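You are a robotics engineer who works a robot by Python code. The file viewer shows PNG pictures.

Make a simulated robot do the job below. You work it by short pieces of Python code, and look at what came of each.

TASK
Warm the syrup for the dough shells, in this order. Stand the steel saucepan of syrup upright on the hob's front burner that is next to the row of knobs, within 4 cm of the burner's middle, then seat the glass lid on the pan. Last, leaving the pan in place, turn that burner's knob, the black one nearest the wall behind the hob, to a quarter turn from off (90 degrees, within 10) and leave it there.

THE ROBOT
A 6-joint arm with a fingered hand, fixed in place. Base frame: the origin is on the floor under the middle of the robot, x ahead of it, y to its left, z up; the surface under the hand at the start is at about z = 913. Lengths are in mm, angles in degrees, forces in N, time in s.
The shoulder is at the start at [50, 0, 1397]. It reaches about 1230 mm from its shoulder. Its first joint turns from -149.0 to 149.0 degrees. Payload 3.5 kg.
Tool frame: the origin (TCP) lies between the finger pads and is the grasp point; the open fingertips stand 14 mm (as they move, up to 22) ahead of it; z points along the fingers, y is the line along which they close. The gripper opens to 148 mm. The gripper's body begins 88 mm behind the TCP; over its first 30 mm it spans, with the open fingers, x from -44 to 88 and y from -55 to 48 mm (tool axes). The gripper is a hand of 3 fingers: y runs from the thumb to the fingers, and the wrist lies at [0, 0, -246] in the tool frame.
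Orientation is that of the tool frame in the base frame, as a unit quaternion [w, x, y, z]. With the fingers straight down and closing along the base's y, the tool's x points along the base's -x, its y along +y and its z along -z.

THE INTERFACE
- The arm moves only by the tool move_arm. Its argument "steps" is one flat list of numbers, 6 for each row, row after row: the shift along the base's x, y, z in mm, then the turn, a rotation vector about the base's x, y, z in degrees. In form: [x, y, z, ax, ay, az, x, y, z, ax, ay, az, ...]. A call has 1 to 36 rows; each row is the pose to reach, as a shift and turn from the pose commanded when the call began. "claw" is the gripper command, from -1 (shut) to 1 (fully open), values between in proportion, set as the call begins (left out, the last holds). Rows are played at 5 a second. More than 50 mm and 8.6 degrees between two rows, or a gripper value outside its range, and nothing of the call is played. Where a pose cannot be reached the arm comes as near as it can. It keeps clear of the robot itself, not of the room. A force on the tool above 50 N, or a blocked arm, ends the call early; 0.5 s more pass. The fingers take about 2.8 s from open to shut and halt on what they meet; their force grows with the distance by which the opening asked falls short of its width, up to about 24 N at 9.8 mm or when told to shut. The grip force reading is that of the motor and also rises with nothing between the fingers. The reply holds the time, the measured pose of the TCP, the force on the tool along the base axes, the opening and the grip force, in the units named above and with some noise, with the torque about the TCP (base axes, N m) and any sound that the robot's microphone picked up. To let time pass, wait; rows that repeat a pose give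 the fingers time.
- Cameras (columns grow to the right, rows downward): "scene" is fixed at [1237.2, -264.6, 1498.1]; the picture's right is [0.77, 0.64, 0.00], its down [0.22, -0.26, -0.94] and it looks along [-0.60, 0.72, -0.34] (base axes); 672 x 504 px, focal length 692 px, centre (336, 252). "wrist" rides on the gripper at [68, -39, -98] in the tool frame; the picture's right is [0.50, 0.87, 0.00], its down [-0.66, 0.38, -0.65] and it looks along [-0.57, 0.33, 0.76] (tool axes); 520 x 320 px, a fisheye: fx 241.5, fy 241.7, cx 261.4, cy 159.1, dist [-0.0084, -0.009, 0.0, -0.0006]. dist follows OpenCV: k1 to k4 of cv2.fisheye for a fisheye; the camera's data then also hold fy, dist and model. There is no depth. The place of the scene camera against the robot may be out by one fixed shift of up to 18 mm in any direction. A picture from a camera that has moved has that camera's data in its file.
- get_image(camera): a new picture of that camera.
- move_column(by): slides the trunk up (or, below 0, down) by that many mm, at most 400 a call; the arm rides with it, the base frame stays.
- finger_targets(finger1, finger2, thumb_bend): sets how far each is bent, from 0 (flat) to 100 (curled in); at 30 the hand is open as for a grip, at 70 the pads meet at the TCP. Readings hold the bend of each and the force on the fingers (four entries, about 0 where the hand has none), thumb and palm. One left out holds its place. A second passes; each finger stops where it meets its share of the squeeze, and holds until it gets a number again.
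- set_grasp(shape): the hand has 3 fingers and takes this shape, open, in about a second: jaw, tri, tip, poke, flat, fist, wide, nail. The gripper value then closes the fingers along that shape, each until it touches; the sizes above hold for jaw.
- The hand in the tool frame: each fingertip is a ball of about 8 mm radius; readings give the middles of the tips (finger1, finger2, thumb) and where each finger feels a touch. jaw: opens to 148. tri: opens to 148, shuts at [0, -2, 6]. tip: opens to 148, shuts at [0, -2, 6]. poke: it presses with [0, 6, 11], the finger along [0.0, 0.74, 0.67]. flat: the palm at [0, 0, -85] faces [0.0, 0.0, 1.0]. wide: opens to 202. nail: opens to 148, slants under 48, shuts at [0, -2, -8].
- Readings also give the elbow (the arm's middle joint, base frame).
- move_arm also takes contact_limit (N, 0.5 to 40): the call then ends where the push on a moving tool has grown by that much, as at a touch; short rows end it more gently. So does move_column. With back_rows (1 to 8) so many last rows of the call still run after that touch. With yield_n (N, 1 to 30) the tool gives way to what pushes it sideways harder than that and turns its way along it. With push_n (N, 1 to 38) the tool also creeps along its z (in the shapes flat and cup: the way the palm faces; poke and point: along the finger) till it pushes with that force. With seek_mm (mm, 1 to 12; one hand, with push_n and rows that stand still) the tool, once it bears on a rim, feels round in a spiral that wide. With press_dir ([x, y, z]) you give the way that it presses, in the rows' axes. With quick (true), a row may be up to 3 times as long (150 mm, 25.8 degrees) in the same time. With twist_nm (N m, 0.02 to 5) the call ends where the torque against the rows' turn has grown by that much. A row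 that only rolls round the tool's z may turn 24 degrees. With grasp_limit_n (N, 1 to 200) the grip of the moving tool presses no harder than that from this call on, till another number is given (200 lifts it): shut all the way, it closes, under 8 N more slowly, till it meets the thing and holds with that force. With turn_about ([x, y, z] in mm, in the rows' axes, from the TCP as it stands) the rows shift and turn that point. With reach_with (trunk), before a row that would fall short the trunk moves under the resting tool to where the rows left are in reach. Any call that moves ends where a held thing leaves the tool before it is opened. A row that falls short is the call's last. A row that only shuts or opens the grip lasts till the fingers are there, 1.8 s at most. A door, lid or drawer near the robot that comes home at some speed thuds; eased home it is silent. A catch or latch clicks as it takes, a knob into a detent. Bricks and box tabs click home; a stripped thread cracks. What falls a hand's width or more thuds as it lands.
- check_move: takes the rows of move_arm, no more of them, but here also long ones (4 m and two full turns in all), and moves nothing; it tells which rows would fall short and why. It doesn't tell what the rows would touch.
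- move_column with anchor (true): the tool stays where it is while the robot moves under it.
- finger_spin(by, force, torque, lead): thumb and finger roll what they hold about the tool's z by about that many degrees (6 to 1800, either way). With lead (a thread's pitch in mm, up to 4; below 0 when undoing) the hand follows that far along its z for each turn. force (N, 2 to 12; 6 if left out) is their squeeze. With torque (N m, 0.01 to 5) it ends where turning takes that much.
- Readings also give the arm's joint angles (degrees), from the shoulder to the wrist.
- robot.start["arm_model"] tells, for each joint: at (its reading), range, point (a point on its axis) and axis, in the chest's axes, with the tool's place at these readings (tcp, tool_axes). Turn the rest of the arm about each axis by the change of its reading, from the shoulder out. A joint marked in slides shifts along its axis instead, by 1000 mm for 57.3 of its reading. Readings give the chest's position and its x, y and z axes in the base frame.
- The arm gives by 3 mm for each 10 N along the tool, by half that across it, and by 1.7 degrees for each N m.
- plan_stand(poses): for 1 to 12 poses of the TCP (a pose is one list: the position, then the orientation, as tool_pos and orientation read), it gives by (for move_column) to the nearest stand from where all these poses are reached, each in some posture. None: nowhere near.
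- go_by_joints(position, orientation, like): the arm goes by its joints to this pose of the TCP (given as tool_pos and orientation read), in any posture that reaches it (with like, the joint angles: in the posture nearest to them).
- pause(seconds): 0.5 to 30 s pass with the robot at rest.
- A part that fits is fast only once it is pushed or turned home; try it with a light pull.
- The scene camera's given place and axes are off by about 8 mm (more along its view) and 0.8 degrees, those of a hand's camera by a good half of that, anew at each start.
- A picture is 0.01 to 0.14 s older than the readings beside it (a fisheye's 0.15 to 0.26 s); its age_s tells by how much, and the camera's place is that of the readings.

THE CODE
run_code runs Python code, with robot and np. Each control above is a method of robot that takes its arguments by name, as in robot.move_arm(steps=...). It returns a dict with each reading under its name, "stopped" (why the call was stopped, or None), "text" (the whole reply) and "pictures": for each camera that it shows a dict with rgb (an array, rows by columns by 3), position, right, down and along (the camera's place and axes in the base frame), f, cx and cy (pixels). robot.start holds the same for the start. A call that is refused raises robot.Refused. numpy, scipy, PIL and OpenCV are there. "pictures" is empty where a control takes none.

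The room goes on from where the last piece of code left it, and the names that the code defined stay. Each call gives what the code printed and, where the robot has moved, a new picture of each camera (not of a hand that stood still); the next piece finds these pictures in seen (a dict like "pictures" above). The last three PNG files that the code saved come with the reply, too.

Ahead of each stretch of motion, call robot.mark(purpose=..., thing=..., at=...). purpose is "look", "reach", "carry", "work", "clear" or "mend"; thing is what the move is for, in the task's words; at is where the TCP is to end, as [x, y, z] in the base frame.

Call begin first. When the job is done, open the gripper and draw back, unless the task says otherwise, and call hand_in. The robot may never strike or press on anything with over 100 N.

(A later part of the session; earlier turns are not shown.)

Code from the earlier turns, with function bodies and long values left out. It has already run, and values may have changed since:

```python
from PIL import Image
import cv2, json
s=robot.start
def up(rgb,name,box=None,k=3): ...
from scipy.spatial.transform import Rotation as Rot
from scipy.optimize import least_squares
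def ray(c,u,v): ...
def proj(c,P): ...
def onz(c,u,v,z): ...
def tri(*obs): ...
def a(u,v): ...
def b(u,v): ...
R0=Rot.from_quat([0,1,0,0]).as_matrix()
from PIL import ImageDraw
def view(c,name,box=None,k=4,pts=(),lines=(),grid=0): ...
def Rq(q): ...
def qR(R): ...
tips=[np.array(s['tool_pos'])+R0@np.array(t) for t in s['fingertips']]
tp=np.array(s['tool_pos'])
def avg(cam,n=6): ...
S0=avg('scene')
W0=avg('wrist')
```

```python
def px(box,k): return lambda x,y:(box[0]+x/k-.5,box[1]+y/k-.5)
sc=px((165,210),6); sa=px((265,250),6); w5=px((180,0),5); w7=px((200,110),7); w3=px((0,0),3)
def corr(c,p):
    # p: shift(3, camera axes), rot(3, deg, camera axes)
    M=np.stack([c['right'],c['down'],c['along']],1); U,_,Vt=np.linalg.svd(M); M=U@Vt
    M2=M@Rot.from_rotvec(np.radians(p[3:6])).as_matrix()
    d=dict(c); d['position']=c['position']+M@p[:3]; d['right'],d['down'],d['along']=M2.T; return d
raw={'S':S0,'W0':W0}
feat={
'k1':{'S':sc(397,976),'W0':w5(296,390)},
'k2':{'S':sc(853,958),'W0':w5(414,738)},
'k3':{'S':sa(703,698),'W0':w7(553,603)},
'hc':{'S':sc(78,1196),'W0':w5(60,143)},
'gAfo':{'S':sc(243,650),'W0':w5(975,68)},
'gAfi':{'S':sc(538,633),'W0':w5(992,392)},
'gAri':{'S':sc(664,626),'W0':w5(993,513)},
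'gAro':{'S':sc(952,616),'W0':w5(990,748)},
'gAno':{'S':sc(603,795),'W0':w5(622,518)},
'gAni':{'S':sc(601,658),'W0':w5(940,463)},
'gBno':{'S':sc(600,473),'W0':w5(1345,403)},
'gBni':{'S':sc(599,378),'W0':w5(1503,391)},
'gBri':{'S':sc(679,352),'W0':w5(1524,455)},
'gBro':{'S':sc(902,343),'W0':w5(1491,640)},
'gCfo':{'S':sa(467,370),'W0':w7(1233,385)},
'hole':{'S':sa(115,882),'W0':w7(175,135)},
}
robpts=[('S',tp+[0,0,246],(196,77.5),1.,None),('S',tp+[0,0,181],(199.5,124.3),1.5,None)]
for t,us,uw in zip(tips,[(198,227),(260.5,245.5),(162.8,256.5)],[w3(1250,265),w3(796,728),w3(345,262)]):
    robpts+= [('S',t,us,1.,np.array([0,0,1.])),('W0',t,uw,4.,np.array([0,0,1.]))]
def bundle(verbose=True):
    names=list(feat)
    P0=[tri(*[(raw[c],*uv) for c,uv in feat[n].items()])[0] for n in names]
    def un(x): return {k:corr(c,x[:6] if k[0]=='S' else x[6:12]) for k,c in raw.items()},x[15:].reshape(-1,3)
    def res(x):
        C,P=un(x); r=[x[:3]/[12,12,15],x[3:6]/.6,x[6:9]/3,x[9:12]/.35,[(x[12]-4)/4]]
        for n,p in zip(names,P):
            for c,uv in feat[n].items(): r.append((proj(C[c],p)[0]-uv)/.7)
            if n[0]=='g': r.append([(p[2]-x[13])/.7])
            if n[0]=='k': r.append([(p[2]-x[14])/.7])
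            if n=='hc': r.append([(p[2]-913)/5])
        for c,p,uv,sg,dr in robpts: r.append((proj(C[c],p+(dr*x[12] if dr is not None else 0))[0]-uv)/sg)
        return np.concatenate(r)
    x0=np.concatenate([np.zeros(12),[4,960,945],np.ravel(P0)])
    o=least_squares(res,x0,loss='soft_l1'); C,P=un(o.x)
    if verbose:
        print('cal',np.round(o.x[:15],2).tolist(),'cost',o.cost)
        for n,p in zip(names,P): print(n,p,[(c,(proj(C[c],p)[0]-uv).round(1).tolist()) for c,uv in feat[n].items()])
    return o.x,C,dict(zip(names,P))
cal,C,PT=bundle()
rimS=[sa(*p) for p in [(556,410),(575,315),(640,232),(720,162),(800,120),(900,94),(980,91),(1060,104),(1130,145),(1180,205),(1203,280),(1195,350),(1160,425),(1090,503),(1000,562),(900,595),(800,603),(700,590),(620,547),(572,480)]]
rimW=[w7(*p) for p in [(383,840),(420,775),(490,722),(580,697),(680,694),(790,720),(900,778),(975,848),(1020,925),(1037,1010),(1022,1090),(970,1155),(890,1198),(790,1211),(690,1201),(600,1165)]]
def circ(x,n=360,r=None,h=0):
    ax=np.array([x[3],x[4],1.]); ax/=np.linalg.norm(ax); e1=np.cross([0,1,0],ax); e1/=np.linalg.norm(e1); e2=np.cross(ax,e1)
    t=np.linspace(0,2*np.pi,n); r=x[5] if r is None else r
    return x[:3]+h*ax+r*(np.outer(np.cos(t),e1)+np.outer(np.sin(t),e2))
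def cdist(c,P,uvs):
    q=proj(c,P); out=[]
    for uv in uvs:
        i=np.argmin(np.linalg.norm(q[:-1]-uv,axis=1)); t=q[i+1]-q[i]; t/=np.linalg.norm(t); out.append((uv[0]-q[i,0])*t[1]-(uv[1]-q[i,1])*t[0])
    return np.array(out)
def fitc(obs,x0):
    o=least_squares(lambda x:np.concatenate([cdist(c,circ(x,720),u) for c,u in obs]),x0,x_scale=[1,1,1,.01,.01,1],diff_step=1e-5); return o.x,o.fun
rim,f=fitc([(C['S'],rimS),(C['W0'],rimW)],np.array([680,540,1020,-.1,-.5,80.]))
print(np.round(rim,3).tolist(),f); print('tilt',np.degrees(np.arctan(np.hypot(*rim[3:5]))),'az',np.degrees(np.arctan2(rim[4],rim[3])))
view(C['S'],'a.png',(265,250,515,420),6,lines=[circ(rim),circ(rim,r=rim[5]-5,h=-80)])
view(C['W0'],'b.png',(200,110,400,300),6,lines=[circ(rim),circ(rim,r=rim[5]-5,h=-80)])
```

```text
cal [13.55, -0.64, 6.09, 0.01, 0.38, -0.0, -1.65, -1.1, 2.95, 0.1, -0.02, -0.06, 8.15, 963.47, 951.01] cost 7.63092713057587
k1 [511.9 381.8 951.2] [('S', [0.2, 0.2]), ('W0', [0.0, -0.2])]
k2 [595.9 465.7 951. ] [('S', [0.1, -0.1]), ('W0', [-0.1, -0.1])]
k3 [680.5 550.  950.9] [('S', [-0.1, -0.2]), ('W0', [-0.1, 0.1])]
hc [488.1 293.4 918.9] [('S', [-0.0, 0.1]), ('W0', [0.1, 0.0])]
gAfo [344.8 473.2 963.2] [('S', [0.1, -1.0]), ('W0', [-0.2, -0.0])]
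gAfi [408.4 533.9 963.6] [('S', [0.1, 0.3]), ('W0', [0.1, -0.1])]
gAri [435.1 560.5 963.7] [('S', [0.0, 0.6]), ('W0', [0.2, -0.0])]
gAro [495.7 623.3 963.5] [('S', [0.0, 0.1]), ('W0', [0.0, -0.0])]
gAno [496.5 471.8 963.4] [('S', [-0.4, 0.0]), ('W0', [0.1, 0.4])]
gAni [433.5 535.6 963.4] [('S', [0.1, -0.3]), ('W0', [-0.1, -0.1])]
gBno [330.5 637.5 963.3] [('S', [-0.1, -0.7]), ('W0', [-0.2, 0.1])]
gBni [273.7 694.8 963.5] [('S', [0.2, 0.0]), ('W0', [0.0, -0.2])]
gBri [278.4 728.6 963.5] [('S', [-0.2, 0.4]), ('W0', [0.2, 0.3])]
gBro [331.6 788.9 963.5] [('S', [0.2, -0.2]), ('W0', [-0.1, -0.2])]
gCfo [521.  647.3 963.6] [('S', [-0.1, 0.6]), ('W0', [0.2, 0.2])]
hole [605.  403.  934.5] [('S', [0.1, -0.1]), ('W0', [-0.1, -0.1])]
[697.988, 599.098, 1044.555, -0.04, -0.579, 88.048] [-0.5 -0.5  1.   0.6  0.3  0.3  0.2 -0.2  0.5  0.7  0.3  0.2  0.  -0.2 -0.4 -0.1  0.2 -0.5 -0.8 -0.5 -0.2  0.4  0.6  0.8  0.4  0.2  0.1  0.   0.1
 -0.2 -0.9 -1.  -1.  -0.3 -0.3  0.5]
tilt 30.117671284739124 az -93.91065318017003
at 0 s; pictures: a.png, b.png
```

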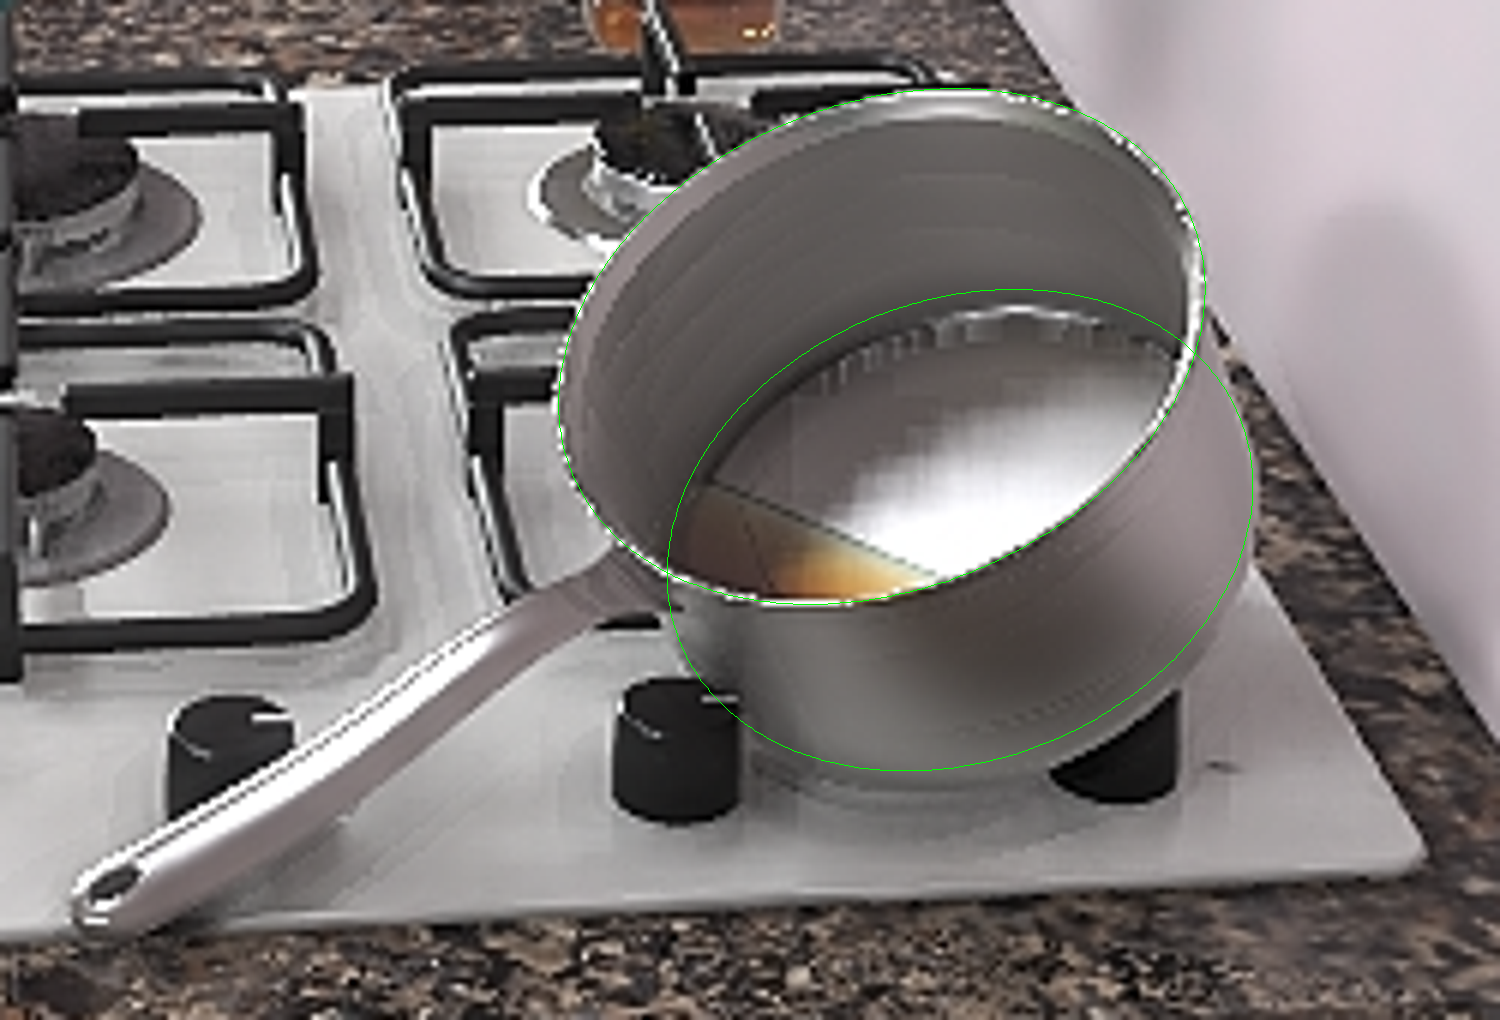

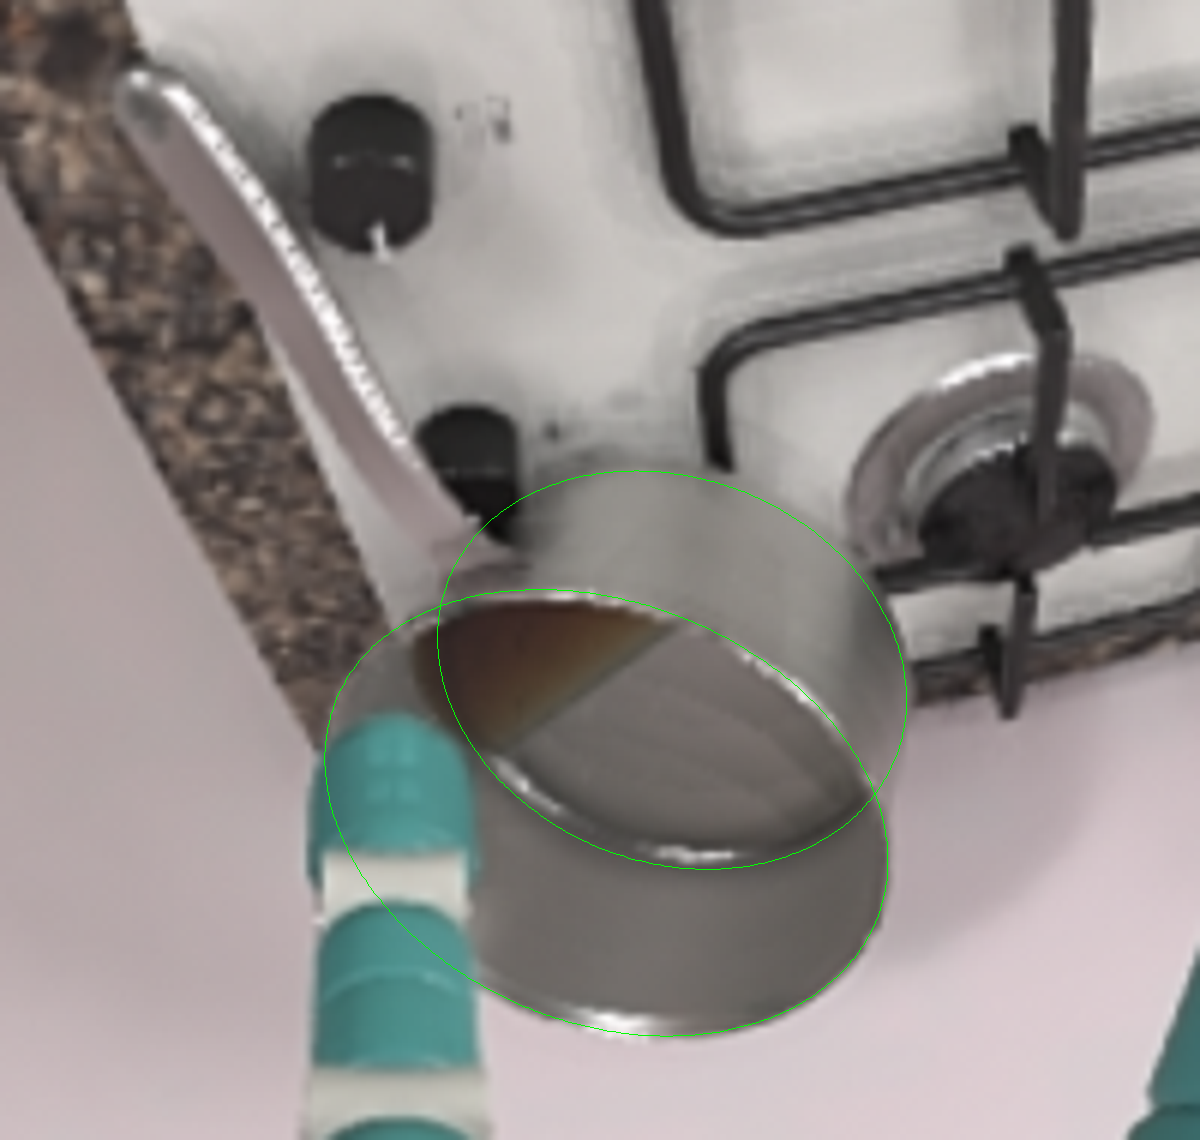

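```python
from scipy.spatial.transform import Slerp
last=dict(s)
def show(r):
    global last
    last=r
    for k in('stopped','time','tool_pos','orientation','contact_force','ft_torque','width','grasp_force','bend','finger forces','fingertips','joint angles','chest position'):
        if k in r: print(k,r[k],end=' | ')
    print(); 
    ex=[l for l in r['text'].split('\n') if l.split(':')[0] not in('time','tool_pos','orientation','contact_force','ft_torque','width','grasp_force','bend','finger forces','fingertips','joint angles','chest position','shape','elbow','chest axes','trunk travel left (down, up)')]
    print(ex); return r
def rows_w(p0,Ra,w1,Rb,n,ease=True):
    # rows that keep the wrist at one height; w1 = wrist xy at the end
    w0=p0-246*Ra[:,2]; w1=np.array([w1[0],w1[1],w0[2]]); sl=Slerp([0,1],Rot.from_matrix([Ra,Rb])); out=[]
    for i in range(1,n+1):
        t=i/n; t=t*t*(3-2*t) if ease else t
        R=sl(t).as_matrix(); p=w0+(w1-w0)*t+246*R[:,2]
        out+=list(p-p0)+list(np.degrees(Rot.from_matrix(R@Ra.T).as_rotvec()))
    return [float(x) for x in out]
def panframe(rim,hole):
    ax=np.array([rim[3],rim[4],1.]); ax/=np.linalg.norm(ax); h=hole-rim[:3]; h-=ax*(h@ax); h/=np.linalg.norm(h); return ax,h
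def Rtool(ax,h):
    # tool z = -ax, the gap that holds the camera (tool azimuth -30) toward h
    z=-ax; g=np.cross(z,h); a=np.radians(30); x=np.cos(a)*h+np.sin(a)*g; return np.stack([x,np.cross(z,x),z],1)
ax,hd=panframe(rim,PT['hole']); Rg=Rtool(ax,hd); Pg=rim[:3]-12*ax; Wg=Pg-246*Rg[:,2]
print(Pg,Wg,hd*100,Rg@np.array([68,-39,0]))
st=rows_w(tp,R0,Wg,Rg,12); print(robot.check_move(steps=st)['text'])
robot.mark(purpose='reach',thing='steel saucepan of syrup',at=Pg.tolist())
show(robot.set_grasp(shape='wide'))
r=show(robot.move_arm(steps=st))
```

```text
[ 698.4  605.1 1034.2] [ 690.  482. 1247.] [-38.1 -79.3 -47.4] [-30.1 -62.1 -37.1]
every row is in reach
fingertips at the last pose, as now bent (base frame): [[617.0, 600.0, 1171.0], [730.0, 673.0, 1218.0], [748.0, 551.0, 1148.0]]
stopped None | time 0.9 | tool_pos [464.3, 390.1, 1150.8] | orientation [-0.001, 0.0, 1.0, 0.0] | contact_force [0.3, 0.6, 0.5] | ft_torque [-0.02, 0.0, -0.02] | width 202.2 | grasp_force 0.1 | bend [5.0, 5.0, 0.0] | finger forces [0.0, 0.0, 0.0, 0.0, 0.0, 0.0] | fingertips [[94.6, 54.9, -10.5], [-95.2, 55.3, -11.0], [0.4, -109.2, -14.1]] | joint angles [-43.3, 0.0, 4.5, 2.9, 0.0, -90.0, -46.7] | chest position [-0.2, -0.2, 1397.2] | 
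[]
stopped None | time 3.7 | tool_pos [698.8, 604.4, 1183.5] | orientation [0.099, -0.309, 0.915, 0.239] | contact_force [1.0, -0.1, -0.7] | ft_torque [-0.01, -0.03, 0.02] | width 202.2 | grasp_force 0.1 | bend [4.0, 4.0, 0.0] | finger forces [0.0, 0.0, 0.0, 0.0, 0.1, 0.0] | fingertips [[96.1, 54.7, -11.9], [-95.7, 55.4, -12.3], [0.4, -109.2, -14.1]] | joint angles [-37.0, 0.0, 11.0, 9.6, 23.6, -70.8, -94.3] | chest position [-0.1, -0.2, 1397.2] | 
["joints allow a turn about the tool's z of: [260.0, -70.0]"]
at 4 s; pictures: scene, wrist
```

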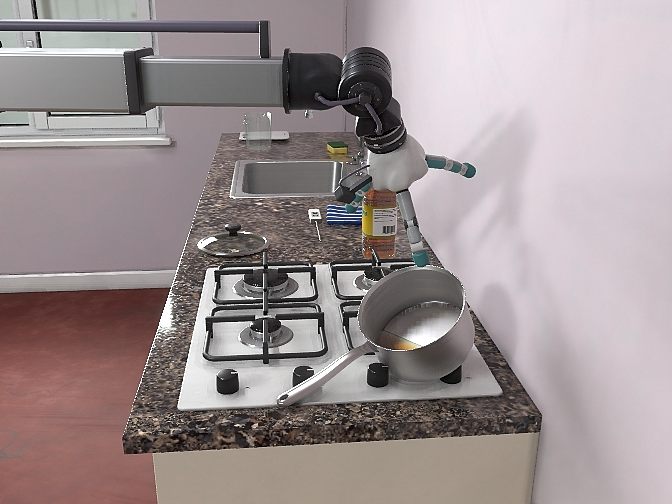

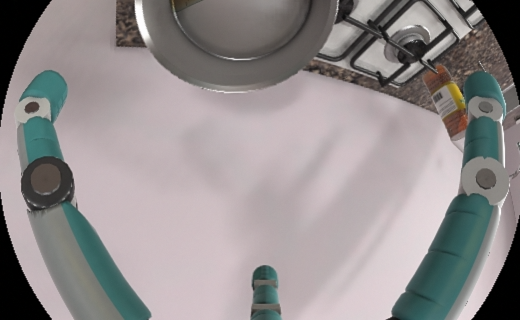

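```python
S1=avg('scene');W1=avg('wrist')
cS=lambda c:corr(c,cal[:6]); cW=lambda c:corr(c,cal[6:12])
def tipsw(r): return [np.array(r['tool_pos'])+Rq(r['orientation'])@np.array(t) for t in r['fingertips']]
view(cW(W1),'b.png',(100,0,470,130),4,pts=[PT['gCfo']],lines=[circ(rim)],grid=10)
view(cS(S1),'a.png',(300,30,510,290),5,tipsw(last)+[np.array(last['tool_pos'])-246*Rq(last['orientation'])[:,2]],grid=10)
view(cS(S1),'c.png',(185,212,285,267),12,grid=10)
```

```text
at 4 s; pictures: b.png, a.png, c.png
```

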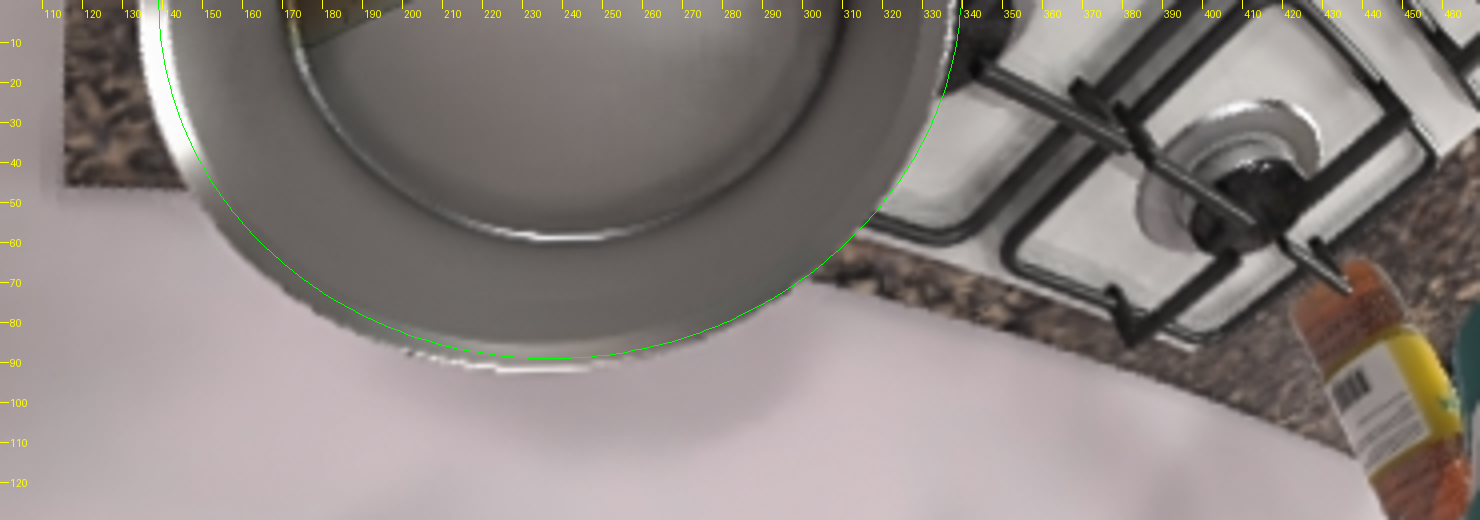

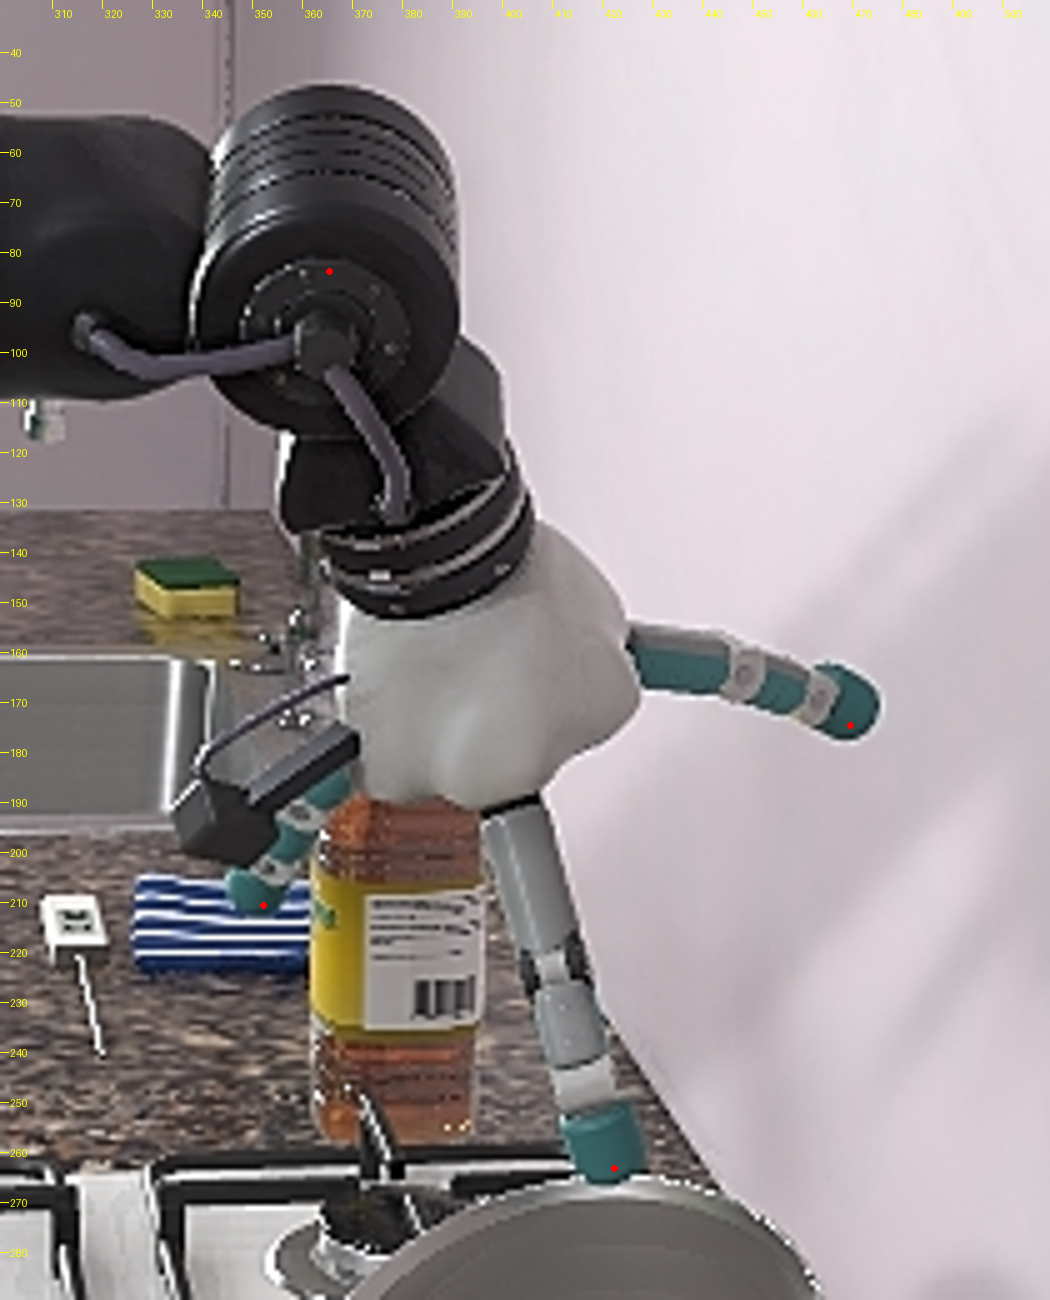

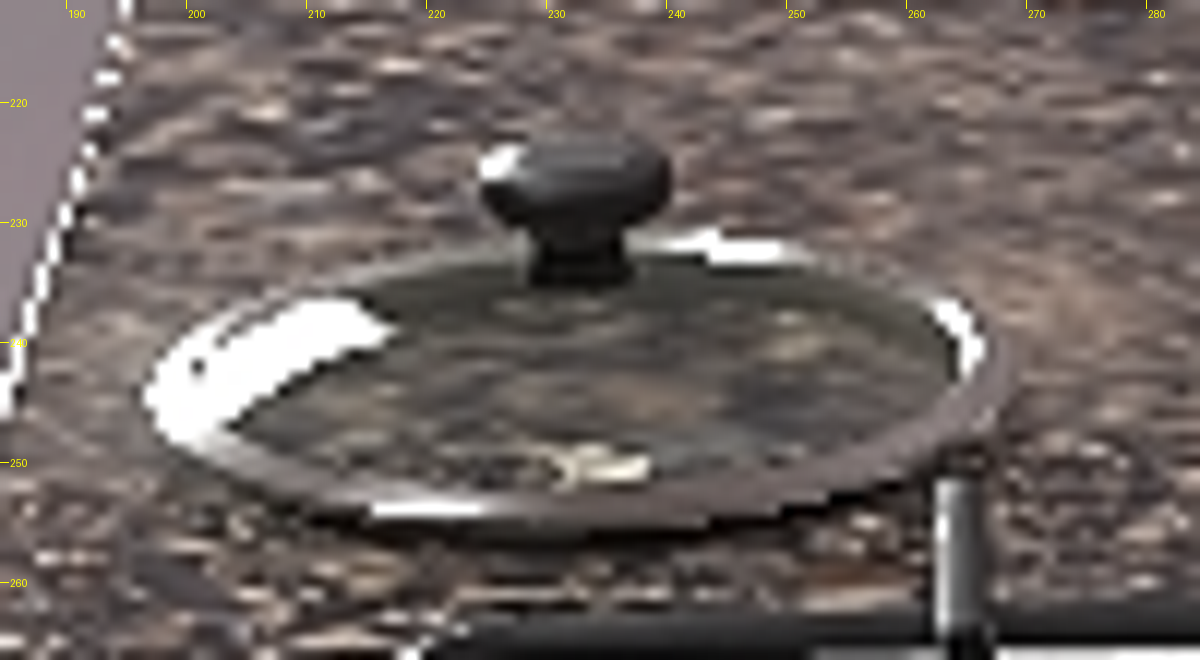

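```python
w4=px((100,0),4); s5=px((300,30),5)
raw['W1']=W1
rimW1=[w4(*p) for p in [(139,10),(145,80),(165,145),(200,203),(260,270),(330,320),(420,357),(520,374),(600,370),(700,341),(790,293),(860,232),(915,160),(945,80),(954,15)]]
feat['ctr']={'S':(541.5,414),'W1':w4(65,188)}
feat['gDfo']={'S':sa(398,98),'W1':w4(1407,115)}
feat['gDri']={'S':sa(752,92),'W1':w4(1235,258)}
feat['gCro']={'W0':w7(1178,835),'W1':w4(1178,835)}; del feat['gCro']
R1=Rq(last['orientation']); p1=np.array(last['tool_pos'])
robpts+=[('S',p1-246*R1[:,2],s5(327,268),1.5,None)]
for t,us in zip(tipsw(last),[s5(255,885),s5(845,703),s5(605,1147)]): robpts.append(('S',t,us,1.,-R1[:,2]))
circs={'rim':[rim.copy(),{'S':rimS,'W0':rimW,'W1':rimW1}]}
def bundle(verbose=True):
    names=list(feat); cn=list(circs); n0=15+6*len(cn)
    P0=[tri(*[(corr(raw[c],cal[:6] if c[0]=='S' else cal[6:12]),*uv) for c,uv in feat[n].items()])[0] for n in names]
    def un(x): return {k:corr(c,x[:6] if k[0]=='S' else x[6:12]) for k,c in raw.items()},x[n0:].reshape(-1,3)
    def res(x):
        C,P=un(x); r=[x[:3]/[12,12,15],x[3:6]/.6,x[6:9]/3,x[9:12]/.35,[(x[12]-4)/4]]
        for n,p in zip(names,P):
            for c,uv in feat[n].items(): r.append((proj(C[c],p)[0]-uv)/.7)
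            if n[0]=='g': r.append([(p[2]-x[13])/.7])
            if n[0]=='k': r.append([(p[2]-x[14])/.7])
            if n=='hc': r.append([(p[2]-913)/5])
        for c,p,uv,sg,dr in robpts: r.append((proj(C[c],p+(dr*x[12] if dr is not None else 0))[0]-uv)/sg)
        for i,n in enumerate(cn):
            cc=circ(x[15+6*i:21+6*i],360)
            for c,u in circs[n][1].items(): r.append(cdist(C[c],cc,u)/1.)
            if len(circs[n])>2: r.append(x[18+6*i:20+6*i]/circs[n][2])
        return np.concatenate(r)
    x0=np.concatenate([cal[:15]]+[circs[n][0] for n in cn]+[np.ravel(P0)])
    o=least_squares(res,x0,loss='soft_l1',x_scale='jac',max_nfev=40); C,P=un(o.x)
    print('cal',np.round(o.x[:15],2).tolist(),'cost',o.cost)
    for i,n in enumerate(cn):
        circs[n][0]=o.x[15+6*i:21+6*i]; print(n,np.round(circs[n][0],3).tolist(),[(c,cdist(C[c],circ(circs[n][0]),u).round(1)) for c,u in circs[n][1].items()] if verbose else '')
    if verbose:
        for n,p in zip(names,P): print(n,p,[(c,(proj(C[c],p)[0]-uv).round(1).tolist()) for c,uv in feat[n].items()])
    return o.x,C,dict(zip(names,P))
cal,C,PT=bundle(); rim=circs['rim'][0]
ax,hd=panframe(rim,PT['hole']); Rg2=Rtool(ax,hd); Pg2=rim[:3]-12*ax; print(Pg2,Pg2-246*Rg2[:,2],np.degrees(Rot.from_matrix(Rg2@R1.T).as_rotvec()))
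```

```text
cal [11.95, -2.24, 1.67, -0.12, 0.5, -0.04, -1.05, -4.99, 3.76, -0.16, -0.06, 0.29, 7.24, 961.14, 948.43] cost 17.952112146236118
rim [699.193, 599.274, 1043.55, -0.053, -0.572, 89.091] [('S', array([-0.1, -0.3,  1. ,  0.5,  0.2,  0.3,  0.3,  0. ,  0.8,  1.1,  0.6,  0.3,  0.1, -0.2, -0.4, -0.1,  0.3, -0.2, -0.4,  0. ])), ('W0', array([ 0.1,  0.3,  0.2,  0.3, -0. , -0.1,  0. ,  0.2,  0.4,  0.3, -0.4, -0.5, -0.4,  0.3,  0.4,  1.3])), ('W1', array([-0. , -0.4, -0.6,  0.1,  0.2, -0. , -0.1, -0.5, -0.6,  0.1,  0. , -0.1, -0.9, -0.4,  0.2]))]
k1 [510.6 382.3 948.5] [('S', [-0.0, 0.2]), ('W0', [0.1, 0.0])]
k2 [595.5 466.2 948.4] [('S', [-0.2, 0.0]), ('W0', [0.0, 0.2])]
k3 [681.1 550.7 948.4] [('S', [-0.2, 0.1]), ('W0', [0.1, 0.3])]
hc [486.3 294.  915.6] [('S', [-0.1, 0.1]), ('W0', [0.1, 0.1])]
gAfo [343.7 474.1 960.9] [('S', [0.1, -1.1]), ('W0', [-0.2, -0.1])]
gAfi [407.7 534.9 961.2] [('S', [0.0, 0.2]), ('W0', [0.1, -0.0])]
gAri [434.6 561.5 961.3] [('S', [-0.1, 0.6]), ('W0', [0.2, 0.1])]
gAro [495.7 624.5 961.2] [('S', [-0.0, 0.1]), ('W0', [0.1, 0.0])]
gAno [495.7 472.4 961. ] [('S', [-0.7, 0.0]), ('W0', [0.1, 0.6])]
gAni [432.8 536.5 961. ] [('S', [0.0, -0.3]), ('W0', [-0.1, -0.0])]
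gBno [330.1 639.  961. ] [('S', [-0.1, -0.9]), ('W0', [-0.2, 0.0])]
gBni [273.4 696.7 961.2] [('S', [0.4, -0.1]), ('W0', [-0.1, -0.4])]
gBri [278.3 730.6 961.2] [('S', [-0.1, 0.3]), ('W0', [0.1, 0.1])]
gBro [331.7 791.1 961.2] [('S', [0.3, -0.3]), ('W0', [-0.2, -0.5])]
gCfo [521.3 648.6 961.3] [('S', [-0.1, 0.6]), ('W0', [0.2, 0.2])]
hole [604.3 403.4 931.7] [('S', [-0.2, 0.1]), ('W0', [0.1, 0.2])]
ctr [917.5 637.2 914.4] [('S', [0.4, -0.3]), ('W1', [-0.0, -0.6])]
gDfo [358.1 812.1 961.2] [('S', [0.0, 0.7]), ('W1', [0.2, 0.2])]
gDri [449.7 901.2 961.1] [('S', [-0.1, 0.1]), ('W1', [-0.1, 0.1])]
[ 699.7  605.2 1033.1] [ 688.5  483.2 1246.5] [-0.1 -0.3 -0.9]
at 4 s; pictures: none, as the robot has not moved
```

```python
r=show(robot.move_column(by=-120))
S2=avg('scene',3);W2=avg('wrist',3)
view(cW(W2),'b.png',None,3,lines=[circ(rim)],grid=20)
view(cS(S2),'a.png',(300,170,510,400),5,tipsw(last),lines=[circ(rim)],grid=10)
```

```text
stopped None | time 5.5 | tool_pos [697.4, 604.2, 1062.9] | orientation [0.099, -0.307, 0.916, 0.24] | contact_force [0.6, -0.7, -0.4] | ft_torque [0.01, -0.02, 0.0] | width 202.2 | grasp_force 0.0 | bend [4.0, 4.0, 0.0] | finger forces [0.1, 0.1, 0.1, 0.0, 0.1, 0.0] | fingertips [[96.1, 54.7, -11.9], [-95.7, 55.4, -12.3], [0.4, -109.2, -14.1]] | joint angles [-37.0, 0.0, 11.0, 9.6, 23.6, -70.8, -94.2] | chest position [-0.0, 0.1, 1276.2] | 
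[]
at 5 s; pictures: scene, wrist, b.png, a.png
```

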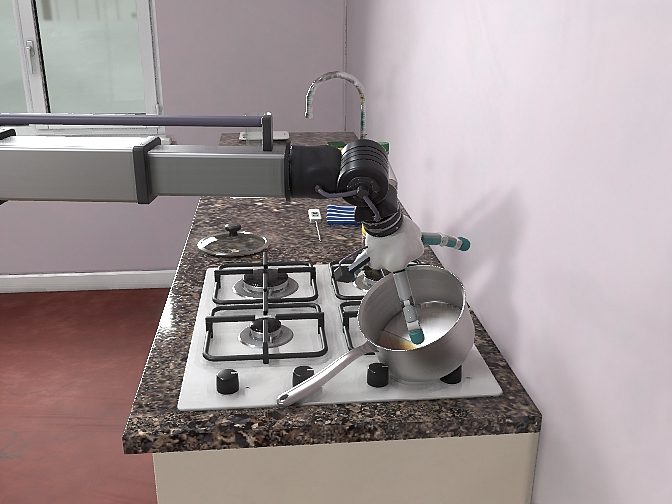

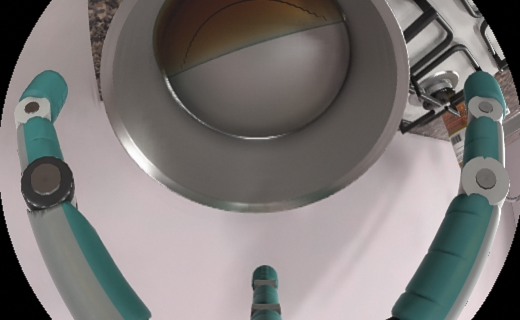

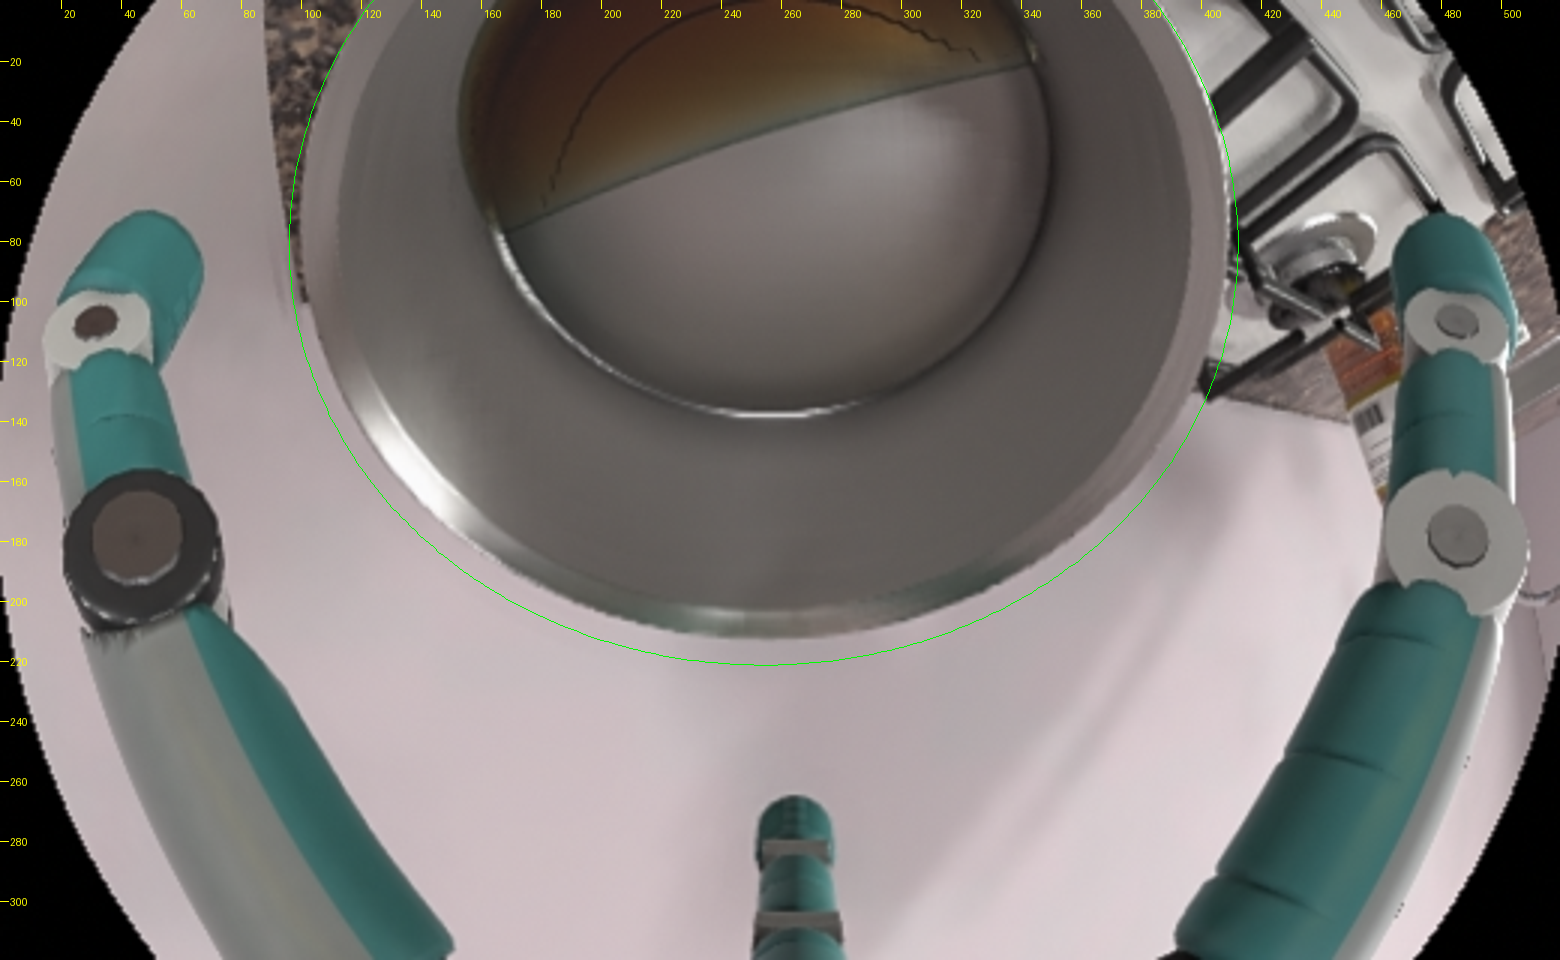

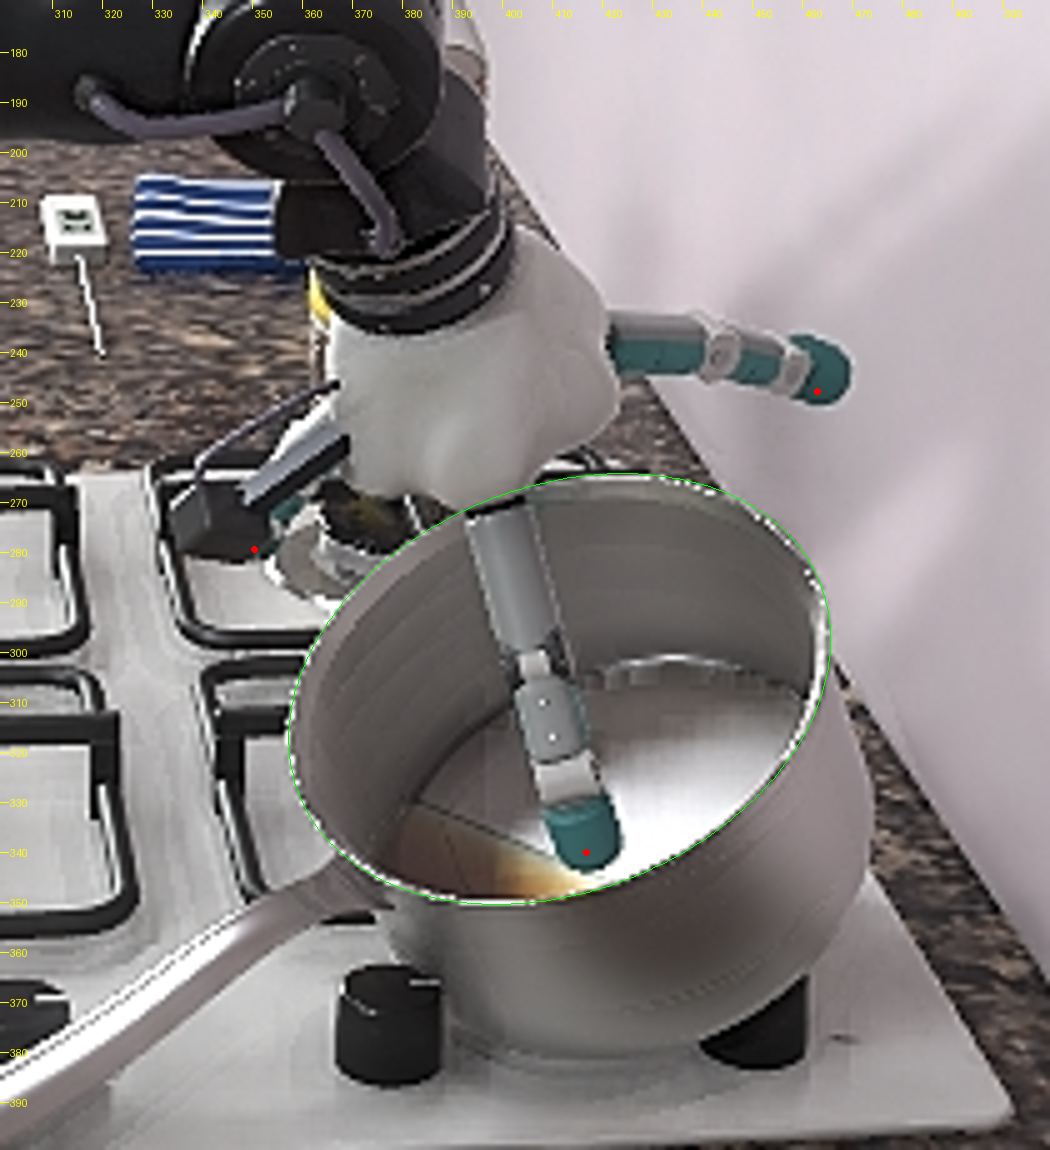

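```python
raw['W2']=W2
def edge(c,P,half=14,sign=0):
    # strongest edge along the normal of projected curve P
    q=proj(c,P); g=cv2.GaussianBlur(c['rgb'].astype(np.float32),(0,0),.7); out=[]
    from scipy.ndimage import map_coordinates as mc
    for i in range(len(q)-1):
        t=q[i+1]-q[i]; t/=np.linalg.norm(t); n=np.array([t[1],-t[0]]); ss=np.arange(-half,half,.25); L=q[i]+np.outer(ss,n)
        if L.min()<1 or L[:,0].max()>g.shape[1]-2 or L[:,1].max()>g.shape[0]-2: continue
        v=np.stack([mc(g[...,k],L[:,::-1].T,order=1) for k in range(3)],1); d=np.linalg.norm(np.gradient(v,axis=0),axis=1); out.append(tuple(L[np.argmax(d)]))
    return out
rimW2=[w3(*p) for p in [(372,10),(330,85),(305,170),(302,250),(312,320),(345,410),(395,480),(480,555),(580,608),(680,632),(770,639),(870,630),(970,598),(1060,545),(1140,465),(1195,375),(1222,290),(1229,200),(1212,110),(1165,15)]]
circs['rim'][1]['W2']=rimW2
feat['gDro']={'W1':w4(1130,345),'W2':w3(1207,398)}
feat['gDxo']={'W1':w4(1350,291),'W2':w3(1380,347),'S':sa(660,5)}; del feat['gDxo']['S']
R2=Rq(last['orientation']); p2=np.array(last['tool_pos']); s5b=px((300,170),5)
for t,us in zip(tipsw(last)[1:],[s5b(815,370),s5b(585,833)]): robpts.append(('S',t,us,1.,-R2[:,2]))
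robpts=[(c,p,uv,sg*(3 if c[0]=='W' else 1),dr) for c,p,uv,sg,dr in robpts]
cal,C,PT=bundle(); rim=circs['rim'][0]
ax,hd=panframe(rim,PT['hole']); Rg2=Rtool(ax,hd); Pg2=rim[:3]-12*ax; print(Pg2,Pg2-246*Rg2[:,2],np.degrees(Rot.from_matrix(Rg2@R2.T).as_rotvec()))
view(C['W2'],'b.png',None,3,pts=tipsw(last),lines=[circ(rim)],grid=20)
```

```text
cal [15.56, -1.02, -2.49, -0.18, 0.3, 0.17, 0.98, -4.26, 2.6, 0.54, -0.04, 0.07, 4.89, 956.02, 943.66] cost 47.291778049873
rim [697.651, 603.053, 1038.012, -0.036, -0.516, 91.057] [('S', array([ 0.7,  0.5,  1.4,  0.3, -0.4, -0.6, -0.6, -0.7,  0.6,  1.8,  2.1,  2. ,  1.5,  0.7, -0.1, -0.3, -0.1, -0.7, -0.5,  0.5])), ('W0', array([ 0.8,  0.7,  0.2,  0.2, -0.1,  0.2,  0.7,  1.2,  1.7,  1.4,  0.1, -0.7, -1. , -0.5, -0.3,  0.9])), ('W1', array([-2.3, -2.5, -2.6, -1.8, -1.4, -1.3, -1.1, -1.2, -0.9, -0. ,  0.1,  0.1, -0.8, -0.5, -0.1])), ('W2', array([ 0.1,  0. ,  0.1,  0.8,  0.8,  0.3,  0.7,  0.6,  0.1,  0.8,  0.6,  0. ,  0.3,  0.8,  1.7,  1.3,  0.4, -1. , -1.8, -1.8]))]
k1 [508.1 382.4 943.9] [('S', [0.1, 0.5]), ('W0', [0.2, -0.1])]
k2 [593.3 467.3 943.6] [('S', [-0.1, 0.0]), ('W0', [0.0, 0.1])]
k3 [679.1 552.5 943.4] [('S', [-0.3, -0.1]), ('W0', [-0.0, 0.6])]
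hc [483.6 292.8 912.1] [('S', [-0.3, 0.0]), ('W0', [0.1, 0.3])]
gAfo [338.3 475.9 955.8] [('S', [0.2, -0.9]), ('W0', [-0.2, -0.1])]
gAfi [403.2 537.2 956.2] [('S', [0.3, 0.2]), ('W0', [0.1, -0.2])]
gAri [430.4 564.  956.2] [('S', [0.1, 0.6]), ('W0', [0.2, -0.1])]
gAro [492.1 627.2 956.1] [('S', [0.1, 0.1]), ('W0', [0.0, -0.1])]
gAno [492.7 473.8 956. ] [('S', [-0.5, 0.2]), ('W0', [0.2, 0.4])]
gAni [428.7 538.7 956. ] [('S', [0.2, -0.3]), ('W0', [-0.1, -0.2])]
gBno [324.  642.7 955.9] [('S', [0.1, -1.1]), ('W0', [-0.3, -0.1])]
gBni [266.4 701.1 956.1] [('S', [0.5, -0.4]), ('W0', [-0.2, -0.5])]
gBri [271.4 735.1 956. ] [('S', [0.1, -0.0]), ('W0', [-0.0, -0.1])]
gBro [325.8 795.3 956. ] [('S', [0.3, -0.6]), ('W0', [-0.4, -0.6])]
gCfo [517.7 651.3 956.1] [('S', [-0.1, 0.5]), ('W0', [0.2, 0.2])]
hole [602.3 403.8 927.2] [('S', [-0.1, 0.1]), ('W0', [0.1, 0.1])]
ctr [918.3 636.4 909.9] [('S', [0.2, -0.2]), ('W1', [-0.0, -0.4])]
gDfo [352.4 813.  956.1] [('S', [-1.0, 0.8]), ('W1', [-0.4, 1.0])]
gDri [445.2 901.7 956. ] [('S', [-1.1, 0.2]), ('W1', [-0.5, 0.8])]
gDro [505.2 955.7 955.8] [('W1', [-0.8, -0.4]), ('W2', [1.0, 1.2])]
gDxo [350.4 958.2 955.9] [('W1', [-0.6, -0.3]), ('W2', [0.9, 0.9])]
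[ 698.   608.6 1027.4] [ 690.1  495.8 1245.9] [-2.7  0.2 -0.2]
at 5 s; pictures: b.png
```

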